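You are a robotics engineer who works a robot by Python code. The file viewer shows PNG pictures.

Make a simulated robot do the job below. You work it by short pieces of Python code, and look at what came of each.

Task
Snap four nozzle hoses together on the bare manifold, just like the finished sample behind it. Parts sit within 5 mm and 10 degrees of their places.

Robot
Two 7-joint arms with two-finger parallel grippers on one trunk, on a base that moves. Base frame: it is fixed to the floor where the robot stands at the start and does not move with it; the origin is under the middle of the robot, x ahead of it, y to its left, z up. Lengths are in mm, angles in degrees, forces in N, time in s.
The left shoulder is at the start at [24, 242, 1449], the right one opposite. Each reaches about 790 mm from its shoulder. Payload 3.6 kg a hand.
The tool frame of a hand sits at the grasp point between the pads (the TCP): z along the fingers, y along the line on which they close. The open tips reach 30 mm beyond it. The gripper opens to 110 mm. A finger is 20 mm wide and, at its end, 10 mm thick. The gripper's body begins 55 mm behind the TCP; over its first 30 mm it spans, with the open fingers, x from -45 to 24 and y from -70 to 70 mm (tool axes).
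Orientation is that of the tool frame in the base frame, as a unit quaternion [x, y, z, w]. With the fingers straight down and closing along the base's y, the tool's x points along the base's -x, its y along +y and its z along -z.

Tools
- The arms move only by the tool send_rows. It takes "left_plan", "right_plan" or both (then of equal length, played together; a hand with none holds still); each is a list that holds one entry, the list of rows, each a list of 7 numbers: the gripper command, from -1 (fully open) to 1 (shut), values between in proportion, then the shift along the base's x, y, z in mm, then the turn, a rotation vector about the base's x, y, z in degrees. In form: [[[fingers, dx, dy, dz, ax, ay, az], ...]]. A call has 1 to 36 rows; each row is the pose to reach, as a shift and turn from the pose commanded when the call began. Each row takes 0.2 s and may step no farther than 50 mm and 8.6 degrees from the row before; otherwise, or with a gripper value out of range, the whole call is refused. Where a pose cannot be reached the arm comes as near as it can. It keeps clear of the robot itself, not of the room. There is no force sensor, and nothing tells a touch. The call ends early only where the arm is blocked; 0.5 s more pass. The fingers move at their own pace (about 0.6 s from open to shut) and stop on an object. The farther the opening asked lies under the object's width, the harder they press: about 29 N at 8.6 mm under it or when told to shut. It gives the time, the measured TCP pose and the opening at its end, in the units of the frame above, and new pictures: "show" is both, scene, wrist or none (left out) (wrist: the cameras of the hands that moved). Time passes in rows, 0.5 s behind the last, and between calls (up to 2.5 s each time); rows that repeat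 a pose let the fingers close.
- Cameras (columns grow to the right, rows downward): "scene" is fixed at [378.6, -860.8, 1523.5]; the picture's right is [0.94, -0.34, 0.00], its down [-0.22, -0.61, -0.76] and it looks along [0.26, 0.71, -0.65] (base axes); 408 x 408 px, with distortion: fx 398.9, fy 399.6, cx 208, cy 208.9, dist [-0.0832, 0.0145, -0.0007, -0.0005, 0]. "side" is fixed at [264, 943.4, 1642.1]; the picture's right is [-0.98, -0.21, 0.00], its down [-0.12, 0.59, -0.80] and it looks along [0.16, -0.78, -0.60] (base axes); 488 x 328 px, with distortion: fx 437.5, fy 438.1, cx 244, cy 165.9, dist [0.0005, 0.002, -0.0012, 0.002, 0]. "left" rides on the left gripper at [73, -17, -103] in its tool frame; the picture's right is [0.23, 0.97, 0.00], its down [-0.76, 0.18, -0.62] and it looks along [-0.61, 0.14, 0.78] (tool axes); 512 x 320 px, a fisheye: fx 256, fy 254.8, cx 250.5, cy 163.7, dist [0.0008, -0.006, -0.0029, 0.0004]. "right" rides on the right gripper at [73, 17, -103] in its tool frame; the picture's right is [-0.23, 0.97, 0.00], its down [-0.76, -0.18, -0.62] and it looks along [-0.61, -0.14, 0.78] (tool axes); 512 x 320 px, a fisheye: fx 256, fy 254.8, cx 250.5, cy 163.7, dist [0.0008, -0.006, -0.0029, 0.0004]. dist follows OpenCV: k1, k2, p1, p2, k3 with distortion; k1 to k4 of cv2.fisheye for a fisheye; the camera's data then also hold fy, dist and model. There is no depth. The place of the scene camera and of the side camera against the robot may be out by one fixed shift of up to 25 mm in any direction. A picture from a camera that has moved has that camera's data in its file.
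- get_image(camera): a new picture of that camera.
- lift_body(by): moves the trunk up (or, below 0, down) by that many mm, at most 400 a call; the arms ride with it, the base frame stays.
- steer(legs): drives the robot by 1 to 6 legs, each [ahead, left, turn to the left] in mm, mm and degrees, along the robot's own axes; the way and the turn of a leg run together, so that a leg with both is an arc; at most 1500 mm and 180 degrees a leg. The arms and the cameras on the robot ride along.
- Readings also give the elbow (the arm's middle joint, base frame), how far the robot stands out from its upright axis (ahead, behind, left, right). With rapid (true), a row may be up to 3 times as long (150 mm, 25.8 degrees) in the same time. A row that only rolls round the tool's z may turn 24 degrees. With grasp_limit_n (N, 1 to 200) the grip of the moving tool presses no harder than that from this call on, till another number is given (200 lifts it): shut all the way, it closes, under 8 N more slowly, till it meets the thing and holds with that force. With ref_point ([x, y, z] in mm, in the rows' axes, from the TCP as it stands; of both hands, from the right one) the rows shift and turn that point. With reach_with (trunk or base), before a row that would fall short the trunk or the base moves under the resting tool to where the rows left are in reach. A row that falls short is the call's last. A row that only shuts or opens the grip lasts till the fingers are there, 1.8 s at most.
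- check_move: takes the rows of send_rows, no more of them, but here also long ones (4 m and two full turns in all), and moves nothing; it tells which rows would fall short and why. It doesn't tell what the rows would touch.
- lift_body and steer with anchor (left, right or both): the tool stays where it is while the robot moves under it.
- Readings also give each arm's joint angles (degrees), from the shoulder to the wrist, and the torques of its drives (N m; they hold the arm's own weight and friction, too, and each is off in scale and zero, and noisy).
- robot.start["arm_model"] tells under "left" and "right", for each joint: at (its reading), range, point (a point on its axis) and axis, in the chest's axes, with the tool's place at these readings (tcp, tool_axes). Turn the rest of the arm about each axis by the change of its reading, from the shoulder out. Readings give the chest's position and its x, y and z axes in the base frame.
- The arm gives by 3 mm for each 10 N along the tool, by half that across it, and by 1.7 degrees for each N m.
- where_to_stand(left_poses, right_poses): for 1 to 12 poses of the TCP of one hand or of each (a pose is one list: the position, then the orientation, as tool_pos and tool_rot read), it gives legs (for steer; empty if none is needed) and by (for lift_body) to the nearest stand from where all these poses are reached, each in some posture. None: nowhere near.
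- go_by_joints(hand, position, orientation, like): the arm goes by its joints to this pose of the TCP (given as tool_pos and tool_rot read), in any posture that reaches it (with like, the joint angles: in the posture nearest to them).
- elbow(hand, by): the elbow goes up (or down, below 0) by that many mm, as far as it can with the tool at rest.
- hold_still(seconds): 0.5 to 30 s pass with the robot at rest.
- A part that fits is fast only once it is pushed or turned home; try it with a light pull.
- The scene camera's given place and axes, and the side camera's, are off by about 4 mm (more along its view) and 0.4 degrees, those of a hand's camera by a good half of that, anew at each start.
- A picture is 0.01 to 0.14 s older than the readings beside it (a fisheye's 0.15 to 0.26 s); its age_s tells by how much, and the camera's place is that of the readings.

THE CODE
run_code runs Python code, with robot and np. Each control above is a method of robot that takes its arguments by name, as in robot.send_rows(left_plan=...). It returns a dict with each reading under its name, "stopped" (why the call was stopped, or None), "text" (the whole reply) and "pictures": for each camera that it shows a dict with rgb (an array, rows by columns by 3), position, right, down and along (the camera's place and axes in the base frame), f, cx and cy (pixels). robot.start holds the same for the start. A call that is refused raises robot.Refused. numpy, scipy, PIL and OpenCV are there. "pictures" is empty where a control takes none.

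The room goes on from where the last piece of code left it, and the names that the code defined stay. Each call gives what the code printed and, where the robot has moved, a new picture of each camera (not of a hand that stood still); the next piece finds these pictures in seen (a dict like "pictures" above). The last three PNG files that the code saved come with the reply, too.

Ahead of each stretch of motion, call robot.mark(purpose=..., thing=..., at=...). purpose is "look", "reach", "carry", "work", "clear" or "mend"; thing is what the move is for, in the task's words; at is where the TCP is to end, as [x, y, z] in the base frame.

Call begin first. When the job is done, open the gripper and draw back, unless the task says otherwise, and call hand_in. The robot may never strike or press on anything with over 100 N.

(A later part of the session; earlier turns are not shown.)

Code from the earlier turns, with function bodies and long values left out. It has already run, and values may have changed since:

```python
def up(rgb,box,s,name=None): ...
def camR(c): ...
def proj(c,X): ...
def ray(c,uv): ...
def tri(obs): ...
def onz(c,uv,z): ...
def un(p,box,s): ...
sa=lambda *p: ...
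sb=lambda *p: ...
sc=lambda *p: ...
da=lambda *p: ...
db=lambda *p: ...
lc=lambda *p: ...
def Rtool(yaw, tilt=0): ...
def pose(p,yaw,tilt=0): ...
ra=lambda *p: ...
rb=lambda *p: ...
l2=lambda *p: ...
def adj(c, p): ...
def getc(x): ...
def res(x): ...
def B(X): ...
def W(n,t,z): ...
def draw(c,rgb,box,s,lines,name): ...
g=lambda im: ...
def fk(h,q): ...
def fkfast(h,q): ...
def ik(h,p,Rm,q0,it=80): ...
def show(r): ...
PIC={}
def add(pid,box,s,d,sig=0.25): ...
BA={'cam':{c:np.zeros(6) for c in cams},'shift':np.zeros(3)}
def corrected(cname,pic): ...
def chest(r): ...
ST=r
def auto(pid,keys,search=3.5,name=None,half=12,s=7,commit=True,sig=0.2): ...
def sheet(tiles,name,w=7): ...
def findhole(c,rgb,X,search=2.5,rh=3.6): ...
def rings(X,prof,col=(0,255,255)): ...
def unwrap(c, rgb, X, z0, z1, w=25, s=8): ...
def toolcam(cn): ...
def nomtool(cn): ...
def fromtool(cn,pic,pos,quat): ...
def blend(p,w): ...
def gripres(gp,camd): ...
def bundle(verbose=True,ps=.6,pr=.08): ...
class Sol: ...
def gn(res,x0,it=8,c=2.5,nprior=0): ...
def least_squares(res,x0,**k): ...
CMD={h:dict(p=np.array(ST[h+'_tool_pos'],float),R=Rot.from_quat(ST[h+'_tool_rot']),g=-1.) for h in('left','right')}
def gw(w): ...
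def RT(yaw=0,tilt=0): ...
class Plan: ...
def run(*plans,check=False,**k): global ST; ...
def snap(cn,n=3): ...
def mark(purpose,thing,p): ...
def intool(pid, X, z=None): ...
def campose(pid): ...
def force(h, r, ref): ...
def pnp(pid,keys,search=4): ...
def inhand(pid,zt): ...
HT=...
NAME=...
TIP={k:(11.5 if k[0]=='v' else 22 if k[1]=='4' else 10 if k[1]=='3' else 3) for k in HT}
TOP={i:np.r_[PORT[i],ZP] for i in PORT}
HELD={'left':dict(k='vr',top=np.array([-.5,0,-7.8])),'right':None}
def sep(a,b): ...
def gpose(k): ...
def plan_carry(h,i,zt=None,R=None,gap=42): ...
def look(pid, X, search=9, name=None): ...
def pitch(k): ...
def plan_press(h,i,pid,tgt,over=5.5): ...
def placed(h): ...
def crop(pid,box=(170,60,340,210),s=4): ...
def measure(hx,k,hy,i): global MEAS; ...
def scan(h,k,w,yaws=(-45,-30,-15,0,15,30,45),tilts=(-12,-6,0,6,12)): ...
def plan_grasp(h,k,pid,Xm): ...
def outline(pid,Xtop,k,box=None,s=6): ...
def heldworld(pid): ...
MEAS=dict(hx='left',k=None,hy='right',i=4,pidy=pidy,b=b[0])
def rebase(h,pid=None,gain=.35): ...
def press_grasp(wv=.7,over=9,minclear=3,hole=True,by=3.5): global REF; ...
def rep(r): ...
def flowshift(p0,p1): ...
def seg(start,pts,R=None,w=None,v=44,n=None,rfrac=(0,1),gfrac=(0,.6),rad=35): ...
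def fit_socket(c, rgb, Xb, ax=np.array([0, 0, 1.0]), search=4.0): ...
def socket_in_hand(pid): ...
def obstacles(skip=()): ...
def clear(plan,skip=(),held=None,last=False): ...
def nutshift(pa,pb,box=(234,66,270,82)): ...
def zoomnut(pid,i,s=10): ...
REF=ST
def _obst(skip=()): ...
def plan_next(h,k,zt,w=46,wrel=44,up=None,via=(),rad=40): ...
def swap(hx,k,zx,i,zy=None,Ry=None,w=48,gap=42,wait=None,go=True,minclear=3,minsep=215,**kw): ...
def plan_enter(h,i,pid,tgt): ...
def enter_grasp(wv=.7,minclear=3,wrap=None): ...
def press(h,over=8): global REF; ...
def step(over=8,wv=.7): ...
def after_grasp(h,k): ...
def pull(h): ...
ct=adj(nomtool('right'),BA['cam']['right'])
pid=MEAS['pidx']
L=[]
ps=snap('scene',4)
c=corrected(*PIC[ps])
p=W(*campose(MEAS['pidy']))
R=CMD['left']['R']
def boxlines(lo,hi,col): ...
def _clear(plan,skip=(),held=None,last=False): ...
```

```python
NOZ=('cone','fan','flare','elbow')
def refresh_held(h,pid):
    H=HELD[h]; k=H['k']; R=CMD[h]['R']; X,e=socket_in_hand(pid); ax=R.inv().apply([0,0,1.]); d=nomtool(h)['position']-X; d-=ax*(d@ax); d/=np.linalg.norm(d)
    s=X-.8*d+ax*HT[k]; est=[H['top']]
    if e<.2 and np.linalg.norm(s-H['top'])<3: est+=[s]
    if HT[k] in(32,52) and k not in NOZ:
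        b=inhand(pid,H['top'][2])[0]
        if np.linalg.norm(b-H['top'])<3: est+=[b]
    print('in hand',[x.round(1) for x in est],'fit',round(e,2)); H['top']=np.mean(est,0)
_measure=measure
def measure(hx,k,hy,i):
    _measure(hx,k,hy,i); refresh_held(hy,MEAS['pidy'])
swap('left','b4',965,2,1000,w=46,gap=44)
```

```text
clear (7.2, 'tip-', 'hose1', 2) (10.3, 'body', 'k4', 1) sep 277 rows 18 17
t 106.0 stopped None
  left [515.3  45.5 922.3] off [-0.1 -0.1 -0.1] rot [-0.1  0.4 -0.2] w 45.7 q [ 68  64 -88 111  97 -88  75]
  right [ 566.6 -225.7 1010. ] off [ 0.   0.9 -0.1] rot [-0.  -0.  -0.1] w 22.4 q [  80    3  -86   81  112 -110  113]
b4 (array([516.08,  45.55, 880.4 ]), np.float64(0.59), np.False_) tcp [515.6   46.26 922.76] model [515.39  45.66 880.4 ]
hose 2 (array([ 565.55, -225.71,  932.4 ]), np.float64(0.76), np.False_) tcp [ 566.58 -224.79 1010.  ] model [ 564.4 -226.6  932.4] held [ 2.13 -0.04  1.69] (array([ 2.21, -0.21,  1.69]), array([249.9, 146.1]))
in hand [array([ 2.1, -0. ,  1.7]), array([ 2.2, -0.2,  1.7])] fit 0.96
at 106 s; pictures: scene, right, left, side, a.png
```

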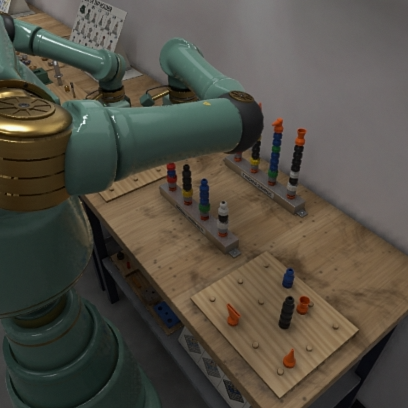

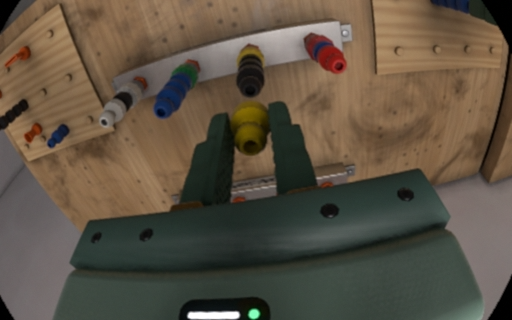

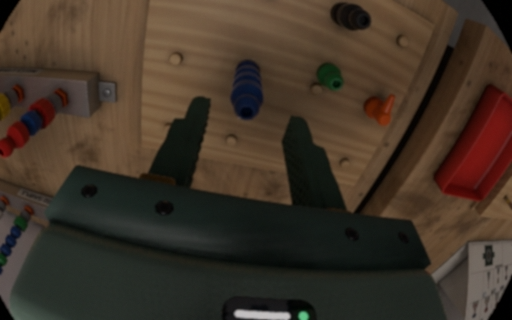

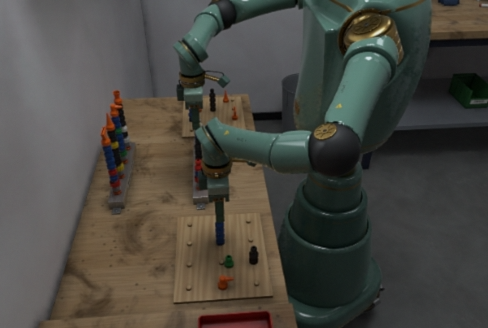

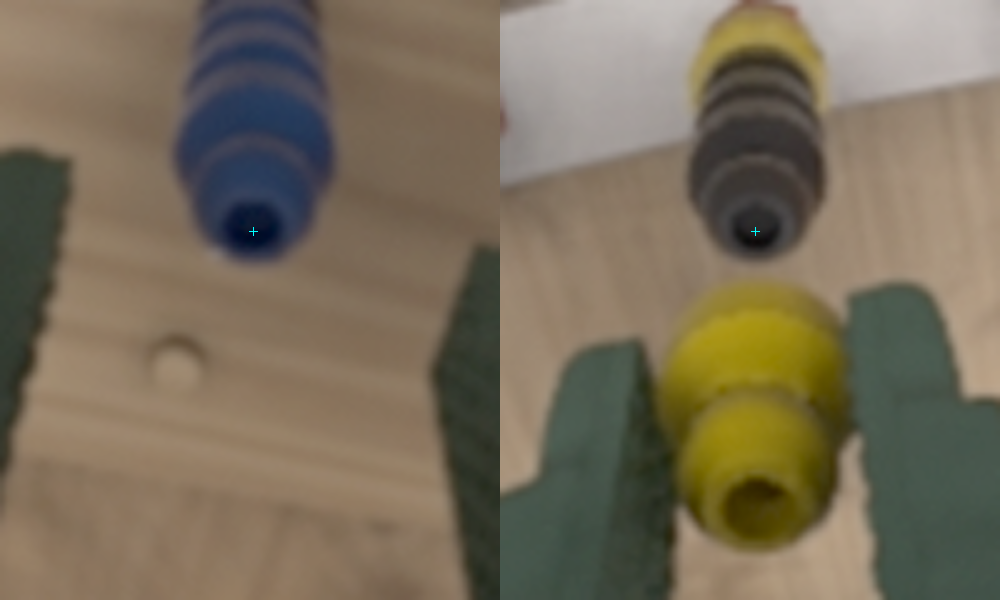

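```python
step()
```

```text
clear (31.7, 'tip+', 'mg', 8) (42.6, 'tip-', 'hose3', 5)
t 108.7 stopped None
  left [516.4  46.3 841.5] off [0.3 0.8 1.1] rot [0.  0.  0.2] w 23.2 q [ 58  58 -89 100  86 -77  70]
  right [ 567.8 -225.4  962.9] off [ 0.4  0.5 -1.2] rot [-0.  -0.  -0.2] w 22.4 q [  74    2  -86   77  104 -107  109]
held b4 tcp [516.58  45.91 841.05] top in tool [  0.23  -0.12 -39.35] guess [  0.51  -0.36 -39.35] socket [  0.23  -0.12 -39.35] fit 0.07 bore [  7.51   2.7  -39.35] w 23.2
entered: tcp [ 567.59 -225.6   963.85] off [ 0.21  0.26 -0.24]
t 109.6 stopped None
  left [514.8  44.7 840.6] off [-1.3 -0.8  0.2] rot [-0.  -0.1  0.2] w 23.2 q [ 58  58 -89 100  86 -76  70]
  right [ 567.3 -226.3  953.8] off [ 0.  -0.3  7.6] rot [ 0.1 -0.1 -0.4] w 22.4 q [  73    2  -86   76  102 -106  108]
pressed: tcp [ 567.87 -225.2   953.67] expected seat [ 567.38 -225.85  954.09] cmd 946.2 force [ 0.3 -1.1 16.5] neutral 954.4 953.4
t 110.4 stopped None
  left [515.8  46.6 840.2] off [-0.3  1.1 -0.2] rot [0.  0.  0.2] w 23.2 q [ 58  58 -89 100  86 -77  70]
  right [ 566.1 -224.6  953.7] off [-1.2  1.3 -3.1] rot [-0.1  0.1 -0.4] w 22.3 q [  74    2  -87   77  103 -106  109]
pulled: cmd 956.8 tcp [ 566.6  -224.64  954.23] rise 0.6 flow (array([-0.14,  0.19,  0.08]), 139) force [-1.5 -0.7 -7.4]
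fast: True
hose 2 ['vy', 'k3', 'my'] top measured 952.3 nominal 952.4
at 110 s; pictures: scene, right, left, side, a.png
```

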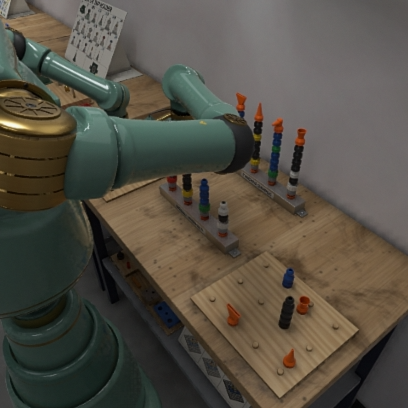

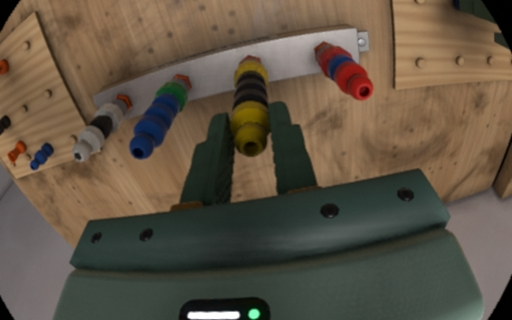

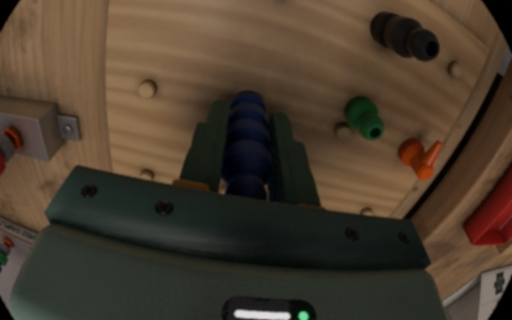

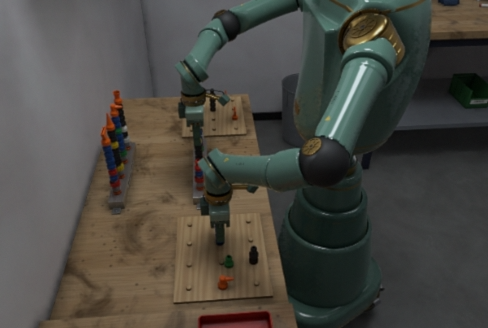

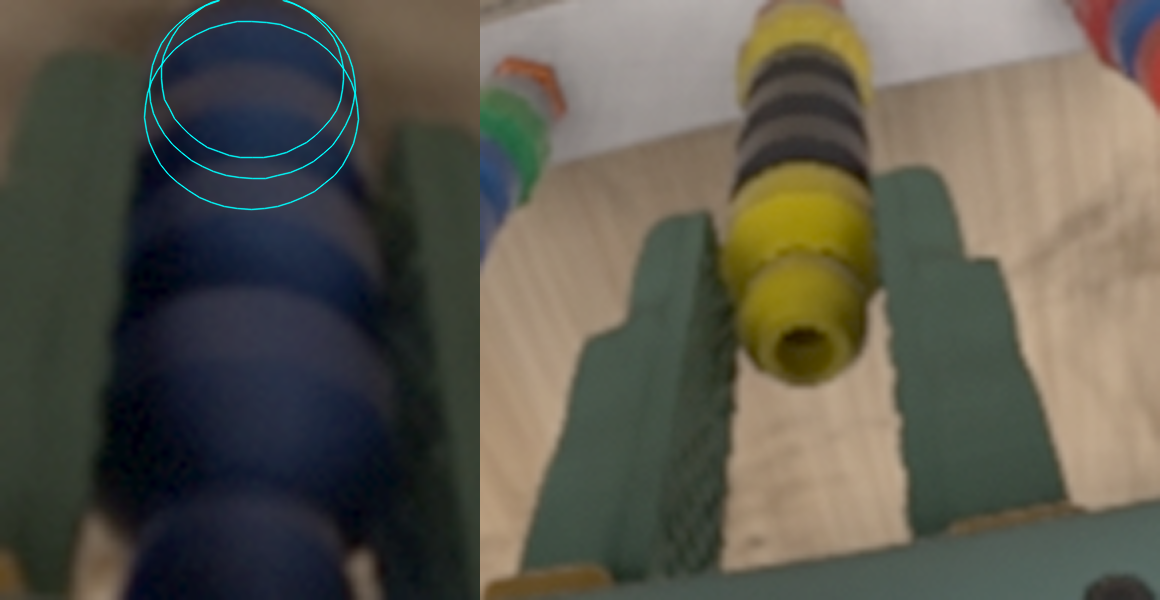

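```python
swap('right','k4',1003,1,1000,w=46,gap=47,via=[(545,-420,985)])
```

```text
clear (7.4, 'tip-', 'hose2', 1) (43.7, 'tip+', 'mg', 1) sep 276 rows 19 12
t 114.3 stopped None
  left [ 565.8 -151.5 1012.7] off [0.6 0.2 0.6] rot [0.  0.  0.2] w 23.2 q [  83   32  -89  103  113 -106  105]
  right [ 513.9 -642.1  925.4] off [1.2 0.8 3. ] rot [ 0.1 -0.  -0.3] w 45.3 q [ 58  70 -76 108  97 -88  66]
k4 (array([ 512.97, -641.84,  880.4 ]), np.float64(0.95), np.False_) tcp [ 514.21 -641.64  924.64] model [ 512.71 -642.9   880.4 ]
hose 1 (array([ 566.12, -151.8 ,  912.4 ]), np.float64(0.5), np.False_) tcp [ 565.34 -150.68 1012.8 ] model [ 565.  -151.8  912.4] held [  0.23  -0.12 -39.35] (array([  7.53,   2.77, -39.35]), array([256.8, 198.4]))
in hand [array([  0.2,  -0.1, -39.4]), array([  0.1,  -0.3, -39.4])] fit 0.01
at 114 s; pictures: scene, right, left, side, a.png
```

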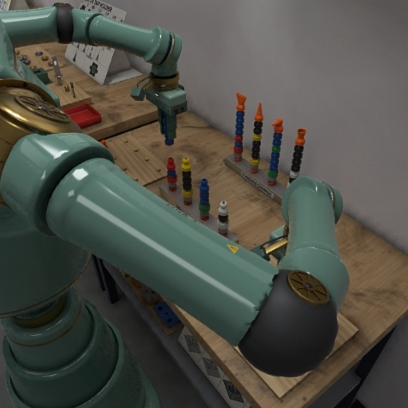

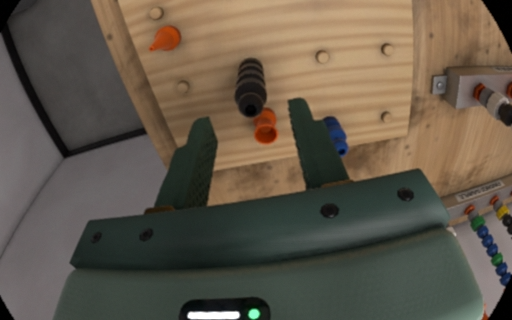

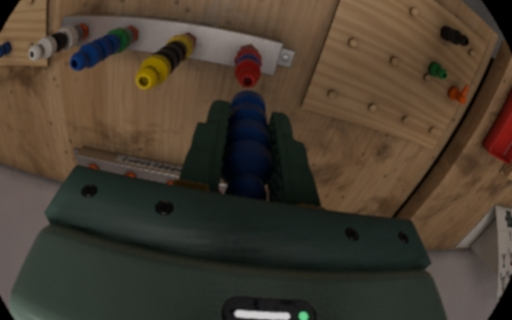

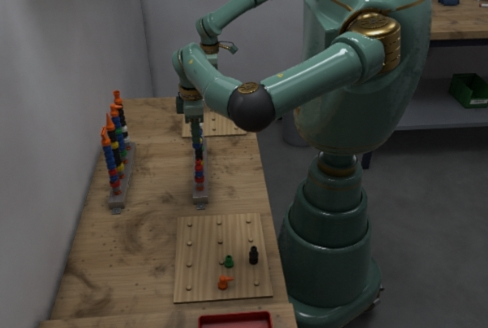

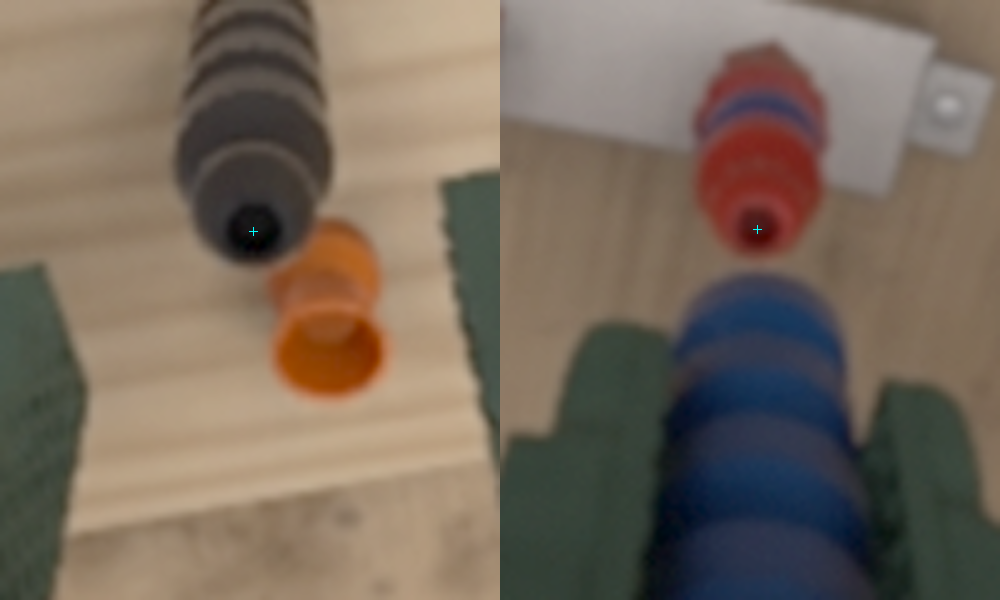

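```python
step()
```

```text
clear (30.8, 'tip-', 'flare', 11) (39.1, 'tip-', 'hose2', 5)
t 117.0 stopped None
  left [ 564.8 -151.9  963.2] off [-1.2 -0.2  0.2] rot [0.  0.  0.2] w 23.2 q [  77   31  -90  100  105 -101  101]
  right [ 511.3 -641.7  837.9] off [-1.7  0.1 -2.5] rot [ 0.1  0.1 -0.3] w 23.3 q [ 50  62 -78  97  87 -76  59]
held k4 tcp [ 512.53 -641.3   839.02] top in tool [  0.54  -0.06 -41.38] guess [ -0.43  -0.54 -41.38] socket [  0.54  -0.06 -41.38] fit 0.07 bore [  0.43  -4.05 -41.38] w 23.3
entered: tcp [ 565.26 -152.28  962.95] off [-0.68 -0.67 -0.1 ]
t 117.9 stopped None
  left [ 564.  -151.9  953.6] off [-2.2 -0.6  8.5] rot [-0.  -0.1  0.1] w 23.2 q [  75   31  -90   99  103 -100  100]
  right [ 511.6 -641.4  838.4] off [-1.3  0.4 -2. ] rot [ 0.1  0.1 -0.3] w 23.3 q [ 49  62 -78  97  87 -76  59]
pressed: tcp [ 564.17 -151.73  954.07] expected seat [ 565.95 -151.61  953.05] cmd 945.1 force [-1.   0.8 21.5] neutral 954.7 954.5
t 118.6 stopped None
  left [ 563.9 -151.5  955.9] off [-2.3 -0.2 -1.4] rot [0.  0.1 0.1] w 23.2 q [  76   31  -90   99  104 -100  100]
  right [ 511.9 -641.6  839.6] off [-1.1  0.2 -0.8] rot [ 0.1  0.1 -0.3] w 23.3 q [ 50  62 -78  97  87 -76  60]
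pulled: cmd 957.3 tcp [ 564.16 -151.4   955.63] rise 1.6 flow (array([-0.05,  0.88,  0.48]), 137) force [ 1.4 -2.2 -4.8]
fast: True
hose 1 ['vr', 'b1', 'mr', 'b4'] top measured 994.2 nominal 992.4
at 119 s; pictures: scene, right, left, side, a.png
```

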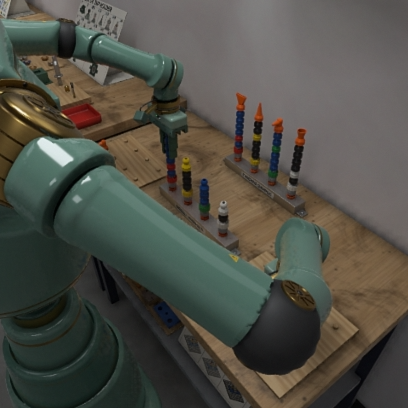

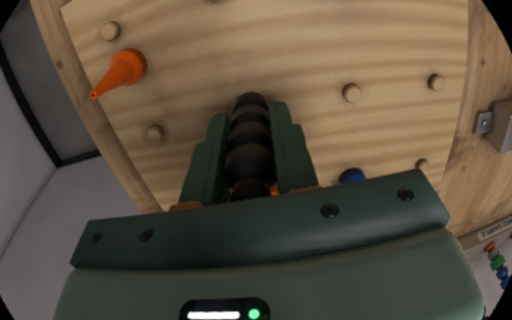

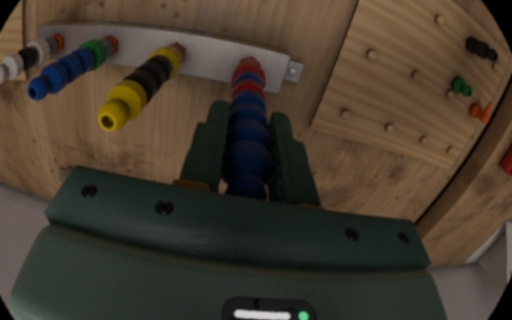

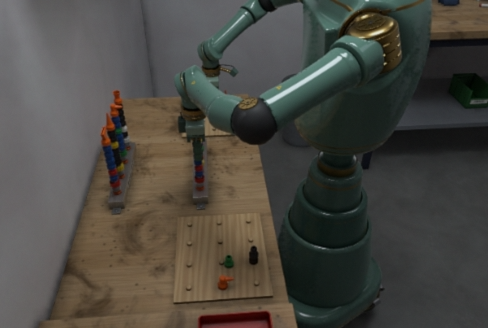

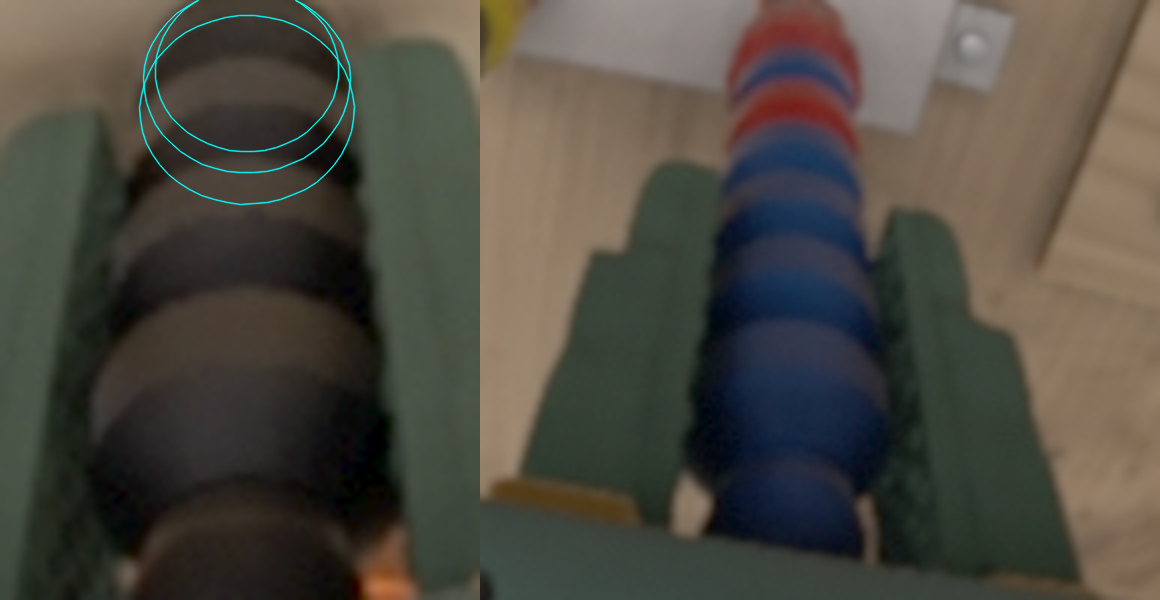

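```python
def more(h,dz=1.1,thing=''):
    c=B(CMD[h]['p']); p0=snap(h,2); p=Plan(h); p.rows=[(W(c[0],c[1],c[2]+dz),CMD[h]['R'],1.)]*2
    mark('work',thing+': light pull to test the snap',p); run(p); pid=snap(h,2)
    print('cmd',c[2]+dz,campose(p0),campose(pid),flowshift(p0,pid),force(h,ST,REF))
more('left',1.1,'blue 4-link piece')
```

```text
t 119.1 stopped None
  left [ 564.  -151.4  955.9] off [-2.2 -0.1 -2.5] rot [0.  0.1 0.1] w 23.2 q [  76   31  -90   99  104 -100  100]
  right [ 512.1 -641.7  839.6] off [-0.9  0.2 -0.8] rot [ 0.1  0.1 -0.3] w 23.3 q [ 50  62 -78  97  87 -76  60]
cmd 958.4345730375827 [ 564.16 -151.4   955.63] [ 564.14 -151.29  955.63] (array([-0.82, -0.48,  0.4 ]), 139) [ 0.6 -2.  -9.4]
at 119 s; pictures: scene, side
```

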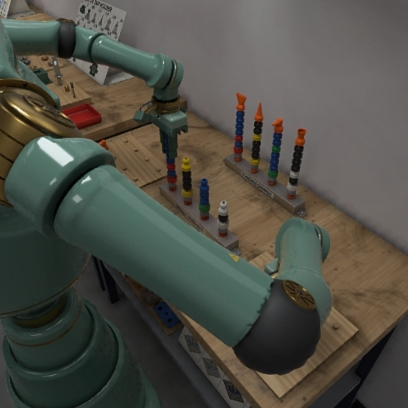

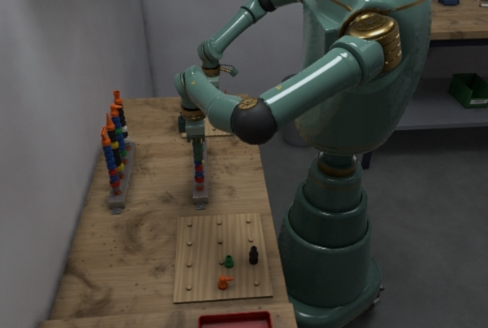

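```python
_plan_next=plan_next
def plan_next(h,k,zt,w=46,wrel=44,up=None,via=(),rad=40,back=None):
    if back is None: return _plan_next(h,k,zt,w,wrel,up,via,rad)
    p=Plan(h); c=B(CMD[h]['p']); gp,R=gpose(k); up=HT[k]-TIP[k]+12 if up is None else up
    p.grip(wrel,1)
    pts=[(c[0]-back,c[1],c[2]+12)]+list(via)+[(gp[0],gp[1],max(zt,gp[2]+up+1)),(gp[0],gp[1],gp[2]+up)]
    return p.go(*pts,R=R,w=w,rad=rad,rfrac=(.25,.85),gfrac=(.3,.7))
scan('left','mg',44,yaws=(-15,0,15),tilts=(0,))
swap('left','mg',915,4,1000,w=44,gap=47,back=70,rad=35)
```

```text
mg tilt 0 -15:15.4(tip-,peg) 0:10.7(tip-,peg) 15:6.1(tip-,peg)
clear (7.6, 'tip-', 'hose1', 1) (27.8, 'part', 'flare', 2) sep 491 rows 15 14
t 122.2 stopped None
  left [496.7 121.6 861.8] off [-1.5  0.3 -0.6] rot [-0.1  0.2  0.2] w 44.1 q [ 59  69 -88 101  90 -73  58]
  right [ 564.5 -377.9 1008.4] off [-0.2 -1.7 -1.6] rot [ 0.1  0.1 -0.3] w 23.3 q [  77   30  -83  102  112 -112  108]
mg (array([496.97, 122.16, 820.4 ]), np.float64(0.84), np.False_) tcp [497.61 121.64 861.63] model [498.12 121.33 820.4 ]
hose 4 (array([ 565.29, -375.11,  912.4 ]), np.float64(0.5), np.False_) tcp [ 564.15 -377.04 1008.22] model [ 564.2 -376.2  912.4] held [  0.54  -0.06 -41.38] (array([ -3.1 ,  -4.85, -41.38]), array([241.2, 222.1]))
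in hand [array([  0.5,  -0.1, -41.4]), array([  0.6,   0. , -41.4])] fit 0.06
at 122 s; pictures: scene, right, left, side, a.png
```

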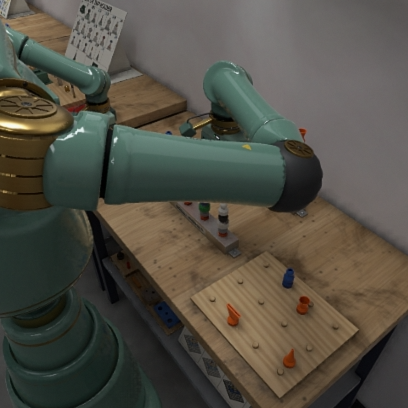

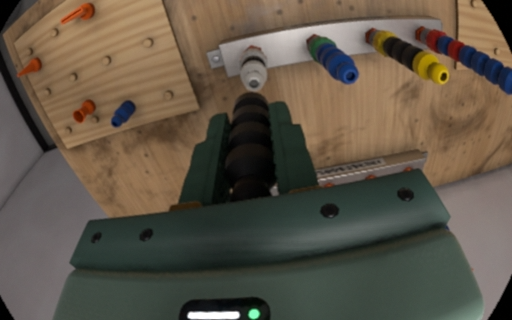

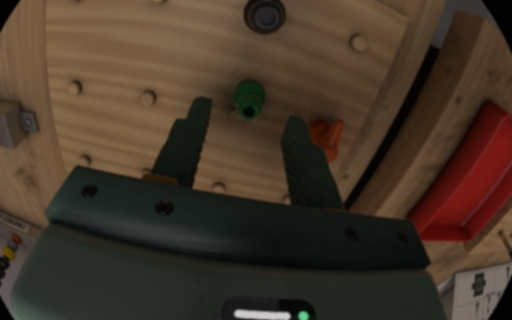

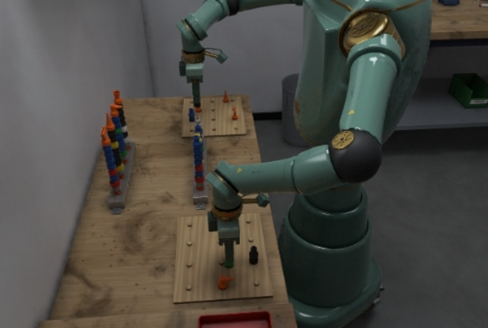

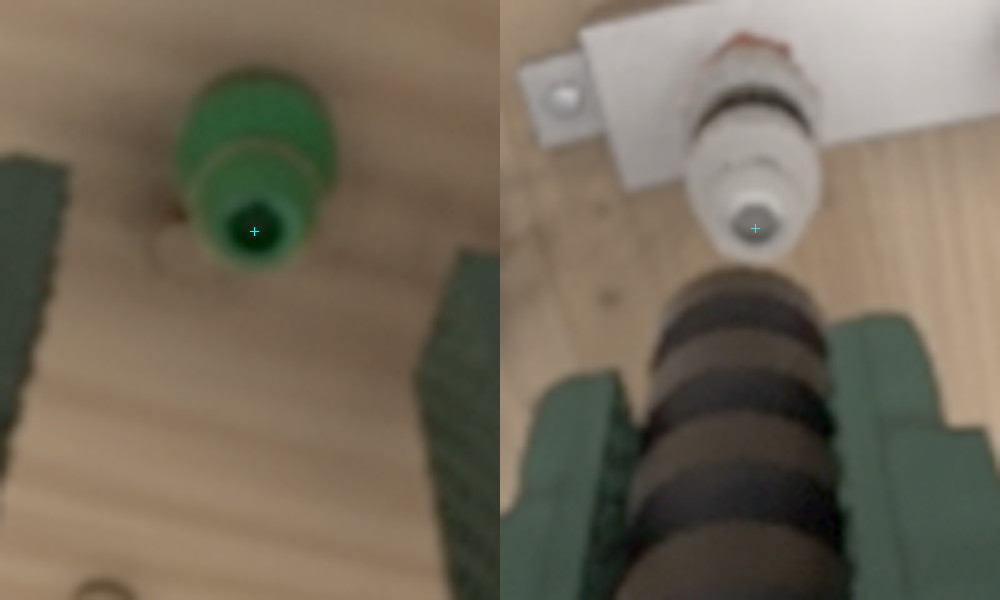

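```python
def pull(h):
    H=HELD[h]; p0=snap(h,2); z0=campose(p0); f0=force(h,ST,REF); c=B(CMD[h]['p']); R=CMD[h]['R']; H['p0']=p0
    n1=z0[2]+.7-.6*H['off'][2]; n2=c[2]+f0[2]/2.3; neutral=.65*n1+.35*np.clip(n2,n1-3,n1+2)
    print('pressed: tcp',z0,'expected seat',H['seat'],'cmd',c[2].round(1),'force',f0,'neutral',round(n1,1),round(n2,1))
    if not(-4.5<z0[2]-H['seat'][2]<2.5) or z0[2]-c[2]<3: print('NOT AS EXPECTED'); return False
    z=neutral+2.8; p=Plan(h); p.rows=[(W(c[0],c[1],zz),R,1.) for zz in(neutral-1.5,z,z)]
    for it in range(3):
        mark('work',NAME[H['k']]+': light pull to test the snap',p); run(p)
        pid=snap(h,2); z1=campose(pid); d=flowshift(p0,pid); f1=force(h,ST,REF); rise=z1[2]-z0[2]; gap=z-z1[2]+.6*H['off'][2]
        print('pulled: cmd',round(z,1),'tcp',z1,'rise',rise.round(1),'gap',gap.round(1),'flow',d,'force',f1); H['pid']=pid; H['z']=(z0[2]+z1[2])/2
        if rise>2.8 or d[0][2]>2.2: return False
        if f1[2]<-6.5 or (f1[2]<-3.5 and gap>1.9) or gap>2.7: return True
        z+=1.1; p=Plan(h); p.rows=[(W(c[0],c[1],z),R,1.)]*2
    return False
MEAS['a']=MEAS['a']-[2,0,0]
step()
```

```text
clear (4.8, 'tip-', 'peg', 8) (40.4, 'tip+', 'hose3', 5)
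t 124.5 stopped None
  left [494.4 122.6 822.5] off [-0.6  0.5  1.1] rot [-0.1  0.2  0.1] w 22.2 q [ 54  65 -89  95  86 -67  55]
  right [ 566.1 -376.8  961.2] off [ 0.6 -1.4  0.2] rot [ 0.1  0.1 -0.3] w 23.3 q [  72   28  -84   98  104 -107  104]
held mg tcp [494.69 123.09 821.49] top in tool [-2.74 -0.44  1.09] guess [-0.27 -0.93  1.09] socket [-2.77 -0.24  1.09] fit 0.12 bore [-2.71 -0.64  1.09] w 22.2
entered: tcp [ 566.48 -376.45  961.42] off [ 0.96 -1.03  0.4 ]
t 125.4 stopped None
  left [493.1 122.2 822.4] off [-1.9  0.   1. ] rot [0.  0.1 0.1] w 22.2 q [ 54  65 -89  95  86 -67  55]
  right [ 563.9 -375.1  952. ] off [-1.3 -0.1  9.2] rot [-0.1  0.1 -0.3] w 23.3 q [  70   28  -84   97  102 -106  103]
pressed: tcp [ 565.08 -375.14  951.43] expected seat [ 565.52 -375.41  951.02] cmd 942.8 force [-2.  -4.  19.6] neutral 951.9 951.3
t 126.0 stopped None
  left [494.5 122.4 821.6] off [-0.5  0.2  0.2] rot [0.  0.2 0.1] w 22.1 q [ 54  66 -89  96  86 -67  55]
  right [ 564.8 -376.8  952.1] off [-0.3 -1.8 -2.4] rot [-0.1  0.4 -0.3] w 23.3 q [  71   28  -84   98  103 -106  103]
pulled: cmd 954.5 tcp [ 565.31 -376.08  952.58] rise 1.2 gap 2.1 flow (array([-0.18, -1.06,  1.02]), 101) force [-2.8 -2.2 -2.8]
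t 126.5 stopped None
  left [494.9 122.3 821.7] off [-0.1  0.1  0.3] rot [0.  0.2 0.1] w 22.1 q [ 54  66 -89  96  86 -67  55]
  right [ 564.5 -376.7  952.2] off [-0.6 -1.7 -3.4] rot [ 0.   0.1 -0.2] w 23.3 q [  71   28  -84   98  103 -106  103]
pulled: cmd 955.6 tcp [ 564.7  -375.78  952.78] rise 1.3 gap 3.0 flow (array([-0.58, -0.62,  0.99]), 101) force [-1.4 -2.4 -5.3]
fast: True
hose 4 ['vw', 'k1', 'mw', 'k4'] top measured 993.5 nominal 992.4
at 127 s; pictures: scene, right, left, side, a.png
```

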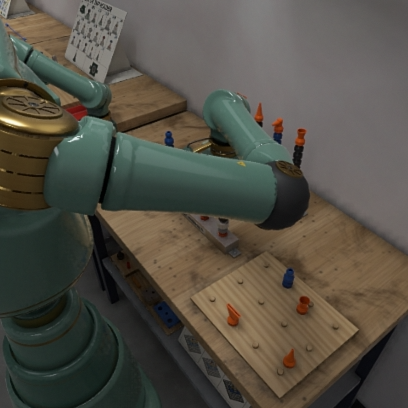

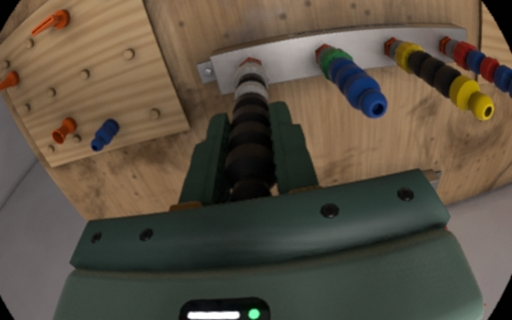

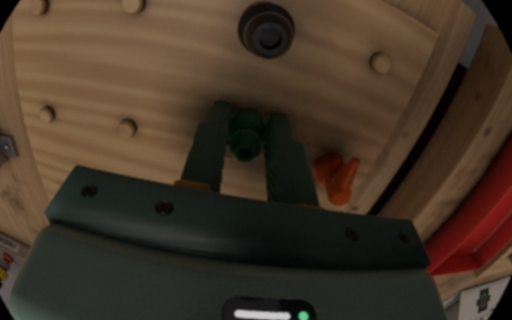

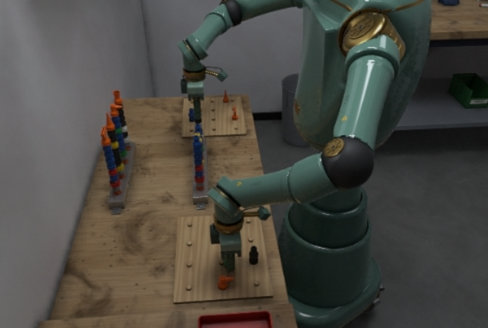

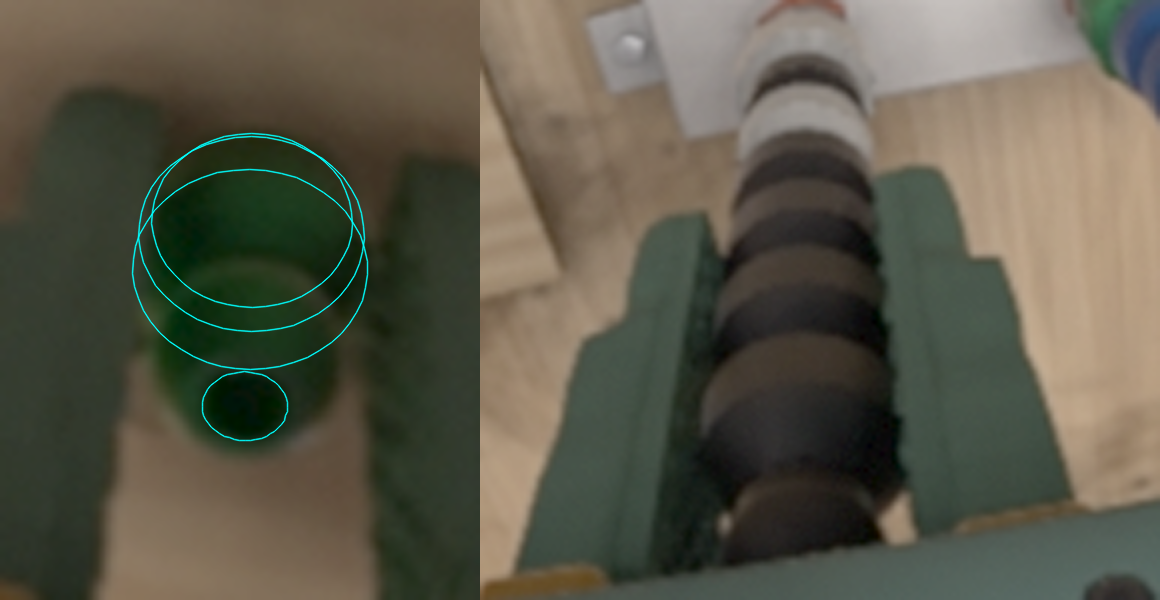

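```python
VIA=[]
def plan_carry(h,i,zt=None,R=None,gap=42):
    H=HELD[h]; p=Plan(h); c=B(CMD[h]['p']); R=CMD[h]['R'] if R is None else R
    top=B(R.apply(H['top'])); hv=TOP[i]+[0,0,gap+HT[H['k']]]-top
    zt=hv[2] if zt is None else max(zt,hv[2])
    first=[(c[0],c[1],zt)] if not VIA else [(c[0],c[1],c[2]+85)]+[(v[0],v[1],v[2] if len(v)>2 else zt) for v in VIA]
    pts=first+[(hv[0],hv[1],zt)]+([tuple(hv)] if zt>hv[2]+.5 else [])
    return p.go(*pts,R=R,rad=45,rfrac=(.15,.85))
VIA=[(497,-170)]
swap('right','b2',915,3,None,w=46,gap=44,back=62,rad=35,via=[(510,-470,945)])
VIA=[]
```

```text
clear (6.9, 'f-', 'hose4', 2) (26.0, 'f+', 'elbow', 1) sep 275 rows 18 17
t 130.5 stopped None
  left [ 560.  -301.4 1010.5] off [-1.4 -0.7  1. ] rot [-0.1  0.2  0.1] w 21.7 q [  84    6  -90   85  113 -106  113]
  right [ 594.6 -574.2  881.3] off [ 0.7 -0.3 -1.1] rot [ 0.1  0.1 -0.2] w 45.1 q [ 60  48 -77  87  95 -91  66]
b2 (array([ 593.49, -573.28,  840.4 ]), np.float64(0.53), np.False_) tcp [ 595.31 -573.88  881.92] model [ 593.92 -573.97  840.4 ]
hose 3 (array([ 565.78, -300.91,  932.4 ]), np.float64(0.5), np.False_) tcp [ 560.9  -301.16 1010.68] model [ 564.2 -301.2  932.4] held [-2.74 -0.44  1.09] (array([-2.58, -0.35,  1.09]), array([244.7, 153. ]))
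in hand [array([-2.7, -0.4,  1.1]), array([-2.8,  0. ,  1.1]), array([-2.6, -0.4,  1.1])] fit 0.08
at 130 s; pictures: scene, right, left, side, a.png
```

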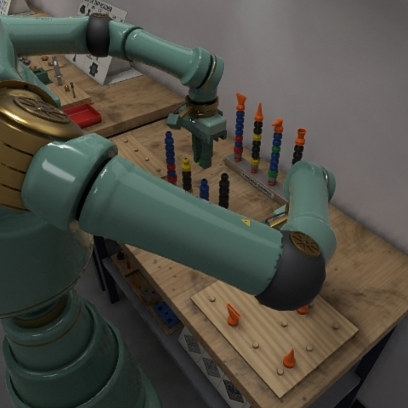

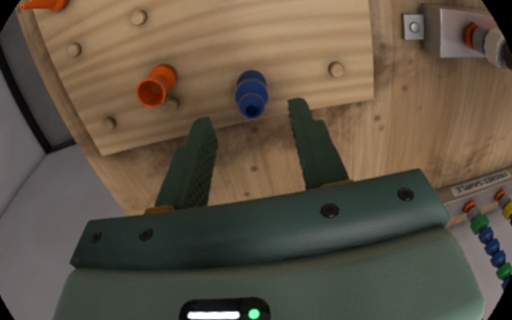

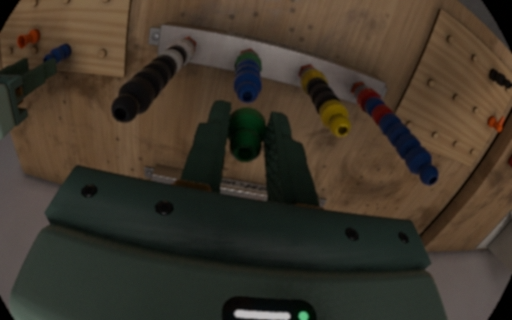

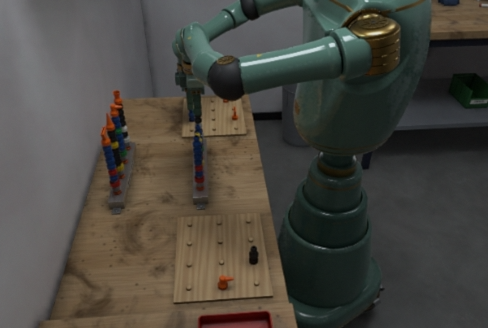

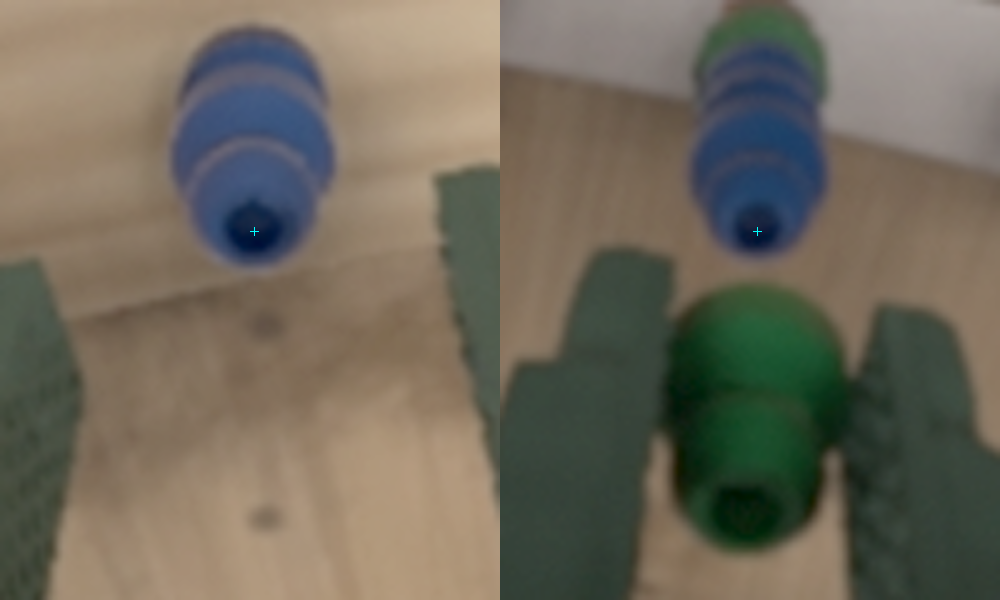

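```python
TIP['b2']=TIP['k2']=4
step(wv=.6)
```

```text
clear (24.9, 'f-', 'flare', 6) (28.1, 'body', 'hose4', 5)
t 132.9 stopped None
  left [ 562.  -301.7  963.7] off [-0.4 -0.9  0.2] rot [0.  0.2 0.1] w 21.7 q [  78    6  -92   82  106 -102  109]
  right [ 593.5 -574.5  821.6] off [-0.  -1.2 -0.8] rot [ 0.2  0.1 -0.3] w 23.3 q [ 54  44 -77  78  88 -82  60]
held b2 tcp [ 594.27 -573.48  822.08] top in tool [  0.27  -0.14 -18.32] guess [  0.78   0.2  -18.32] socket [  0.22  -0.23 -18.32] fit 0.03 bore [  0.32  -0.06 -18.32] w 23.3
entered: tcp [ 562.52 -301.44  963.66] off [ 0.09 -0.67  0.17]
t 133.8 stopped None
  left [ 561.6 -302.6  954.6] off [-0.8 -2.1  9.2] rot [-0.  -0.2  0. ] w 21.5 q [  77    5  -92   81  104 -101  108]
  right [ 592.  -573.6  822. ] off [-1.5 -0.4 -0.4] rot [ 0.1  0.1 -0.2] w 23.3 q [ 54  44 -77  78  88 -82  60]
pressed: tcp [ 561.64 -302.06  953.79] expected seat [ 562.43 -300.77  953.49] cmd 945.4 force [-1.7  1.3 18.4] neutral 954.4 953.4
t 134.6 stopped None
  left [ 561.6 -301.4  954.5] off [-0.8 -0.9 -2.3] rot [-0.2  0.   0.1] w 21.5 q [  77    6  -92   82  105 -101  108]
  right [ 593.1 -573.3  821.5] off [-0.4  0.  -0.9] rot [ 0.1  0.1 -0.4] w 23.3 q [ 54  44 -77  78  88 -83  60]
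pulled: cmd 956.8 tcp [ 561.9  -301.17  954.95] rise 1.2 gap 2.0 flow (array([-0.64,  0.52,  0.59]), 150) force [-0.3 -3.5 -7.8]
fast: True
hose 3 ['vg', 'b3', 'mg'] top measured 953.3 nominal 952.4
at 135 s; pictures: scene, right, left, side, a.png
```

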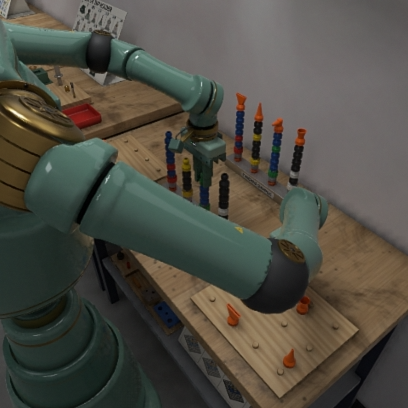

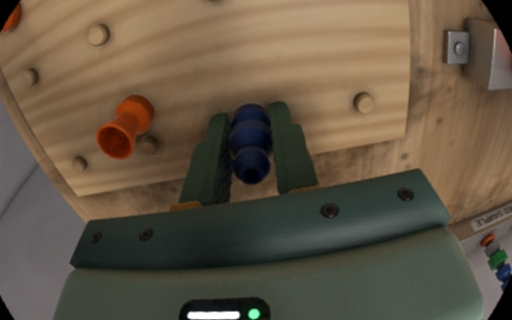

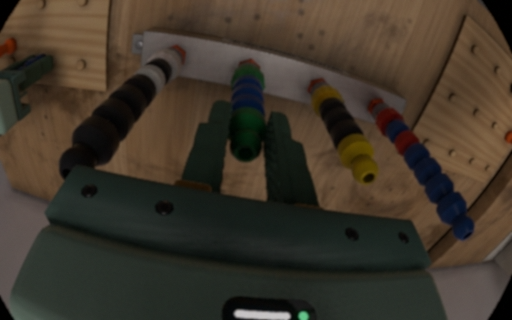

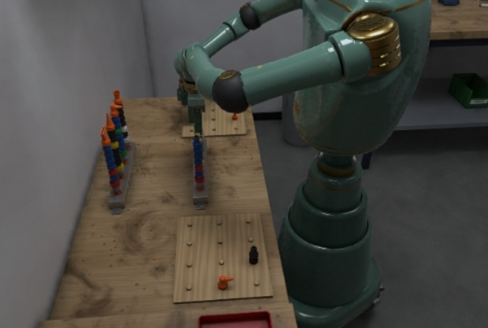

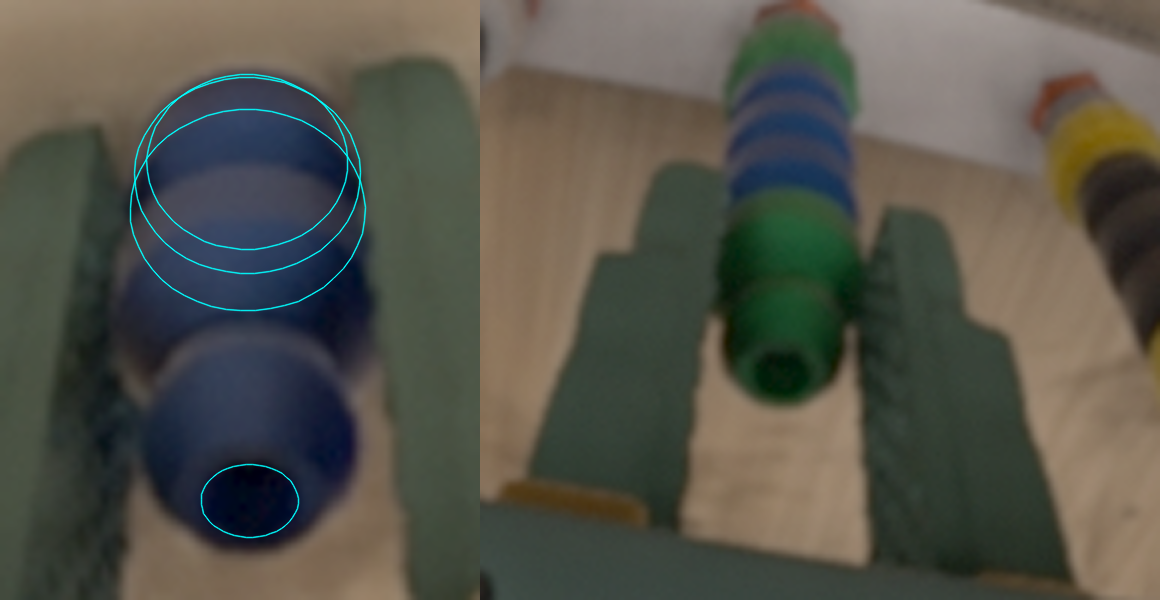

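```python
swap('left','k2',925,3,1052,w=46,gap=44,back=75,rad=35,minsep=225)
```

```text
clear (7.4, 'tip-', 'hose3', 2) (25.9, 'part', 'hose4', 12) sep 275 rows 19 16
t 138.5 stopped None
  left [436.5 114.9 881.4] off [-0.1 -1.1 -1. ] rot [-0.1  0.   0. ] w 45.9 q [ 60  79 -94 116  84 -71  64]
  right [ 563.3 -301.4 1030.4] off [-1.2 -0.3  0.3] rot [ 0.3  0.2 -0.1] w 23.3 q [  84   17  -86   95  116 -111  114]
k2 (array([436.04, 115.55, 840.4 ]), np.float64(0.93), np.False_) tcp [436.34 115.43 881.12] model [436.53 115.98 840.4 ]
hose 3 (array([ 565.68, -300.77,  952.4 ]), np.float64(0.68), np.False_) tcp [ 564.07 -300.44 1030.59] model [ 564.2 -301.2  952.4] held [  0.27  -0.14 -18.32] (array([  0.59,   0.09, -18.32]), array([251.3, 174.6]))
in hand [array([  0.3,  -0.1, -18.3]), array([  0.2,  -0.1, -18.3]), array([  0.6,   0.1, -18.3])] fit 0.02
at 139 s; pictures: scene, right, left, side, a.png
```

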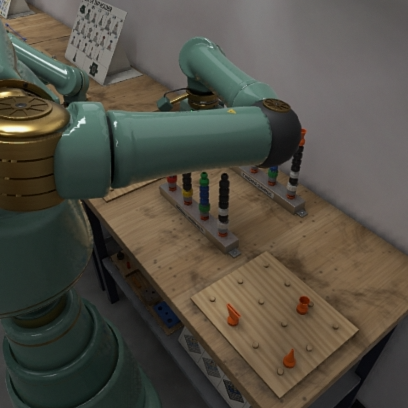

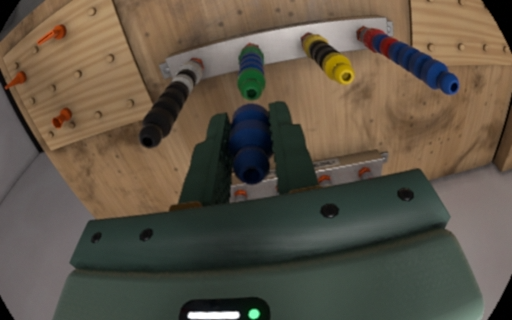

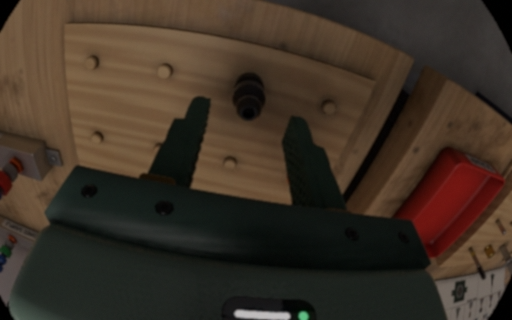

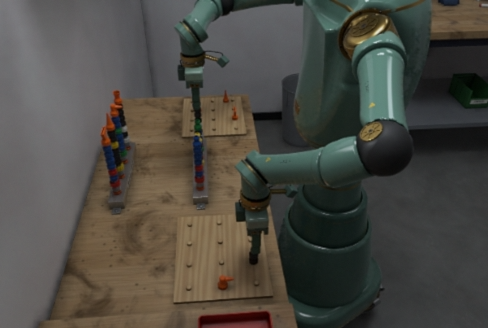

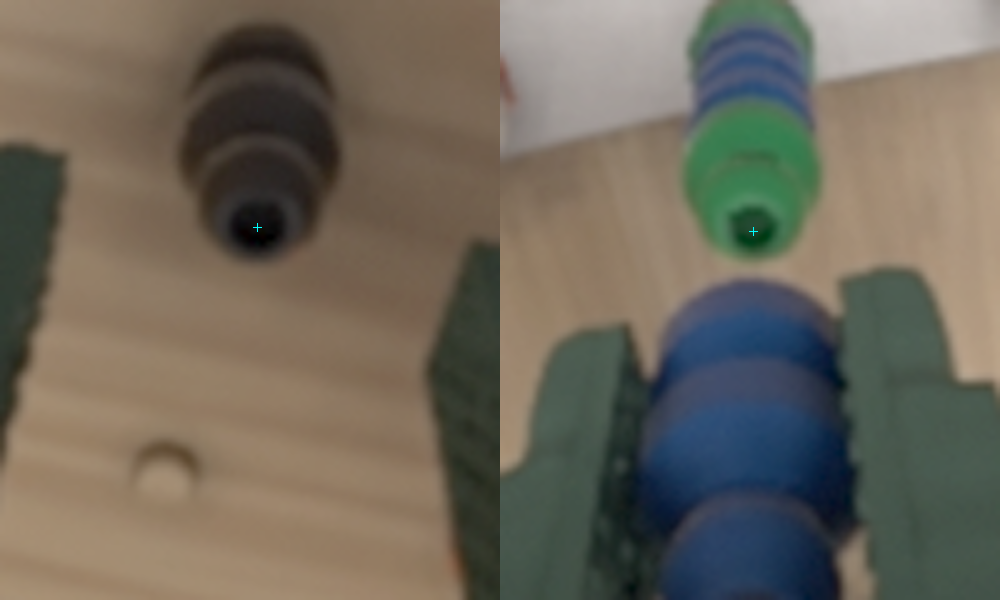

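```python
step(wv=.6)
```

```text
clear (29.0, 'tip+', 'peg', 6) (33.9, 'f-', 'hose4', 5)
t 140.8 stopped None
  left [436.4 116.3 822.7] off [0.3 0.8 0.3] rot [-0.1  0.   0. ] w 23.3 q [ 55  72 -96 107  78 -62  62]
  right [ 564.6 -302.   984. ] off [-0.9 -1.1 -0.1] rot [ 0.1  0.2 -0.2] w 23.3 q [  78   16  -88   92  108 -107  110]
held k2 tcp [436.92 117.14 822.61] top in tool [  0.09  -0.07 -17.79] guess [  0.88  -1.59 -17.79] socket [  0.36  -0.19 -17.79] fit 0.06 bore [ -0.17   0.04 -17.79] w 23.3
entered: tcp [ 564.63 -300.38  984.14] off [-0.81  0.52  0.06]
t 141.7 stopped None
  left [434.6 115.2 822.3] off [-1.5 -0.4 -0.1] rot [-0.1 -0.1  0. ] w 23.3 q [ 54  72 -96 107  78 -62  62]
  right [ 564.9 -302.4  974.4] off [-0.9 -1.3  8.4] rot [ 0.1  0.2 -0.2] w 23.3 q [  76   16  -87   91  106 -107  109]
pressed: tcp [ 564.91 -301.35  974.49] expected seat [ 565.44 -300.9   974.08] cmd 966.0 force [-3.6 -3.6 25.5] neutral 975.2 977.1
t 142.4 stopped None
  left [437.1 116.9 823.1] off [1.  1.4 0.7] rot [-0.1  0.   0. ] w 23.3 q [ 54  72 -96 107  78 -62  62]
  right [ 564.3 -302.   974.9] off [-1.5 -0.9 -3.7] rot [ 0.2  0.4 -0.1] w 23.3 q [  76   16  -87   91  107 -107  109]
pulled: cmd 978.6 tcp [ 564.65 -300.96  975.35] rise 0.9 gap 3.3 flow (array([-0.34,  0.12,  1.07]), 150) force [-2.1  0.9 -4.7]
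fast: True
hose 3 ['vg', 'b3', 'mg', 'b2'] top measured 993.2 nominal 992.4
at 142 s; pictures: scene, right, left, side, a.png
```

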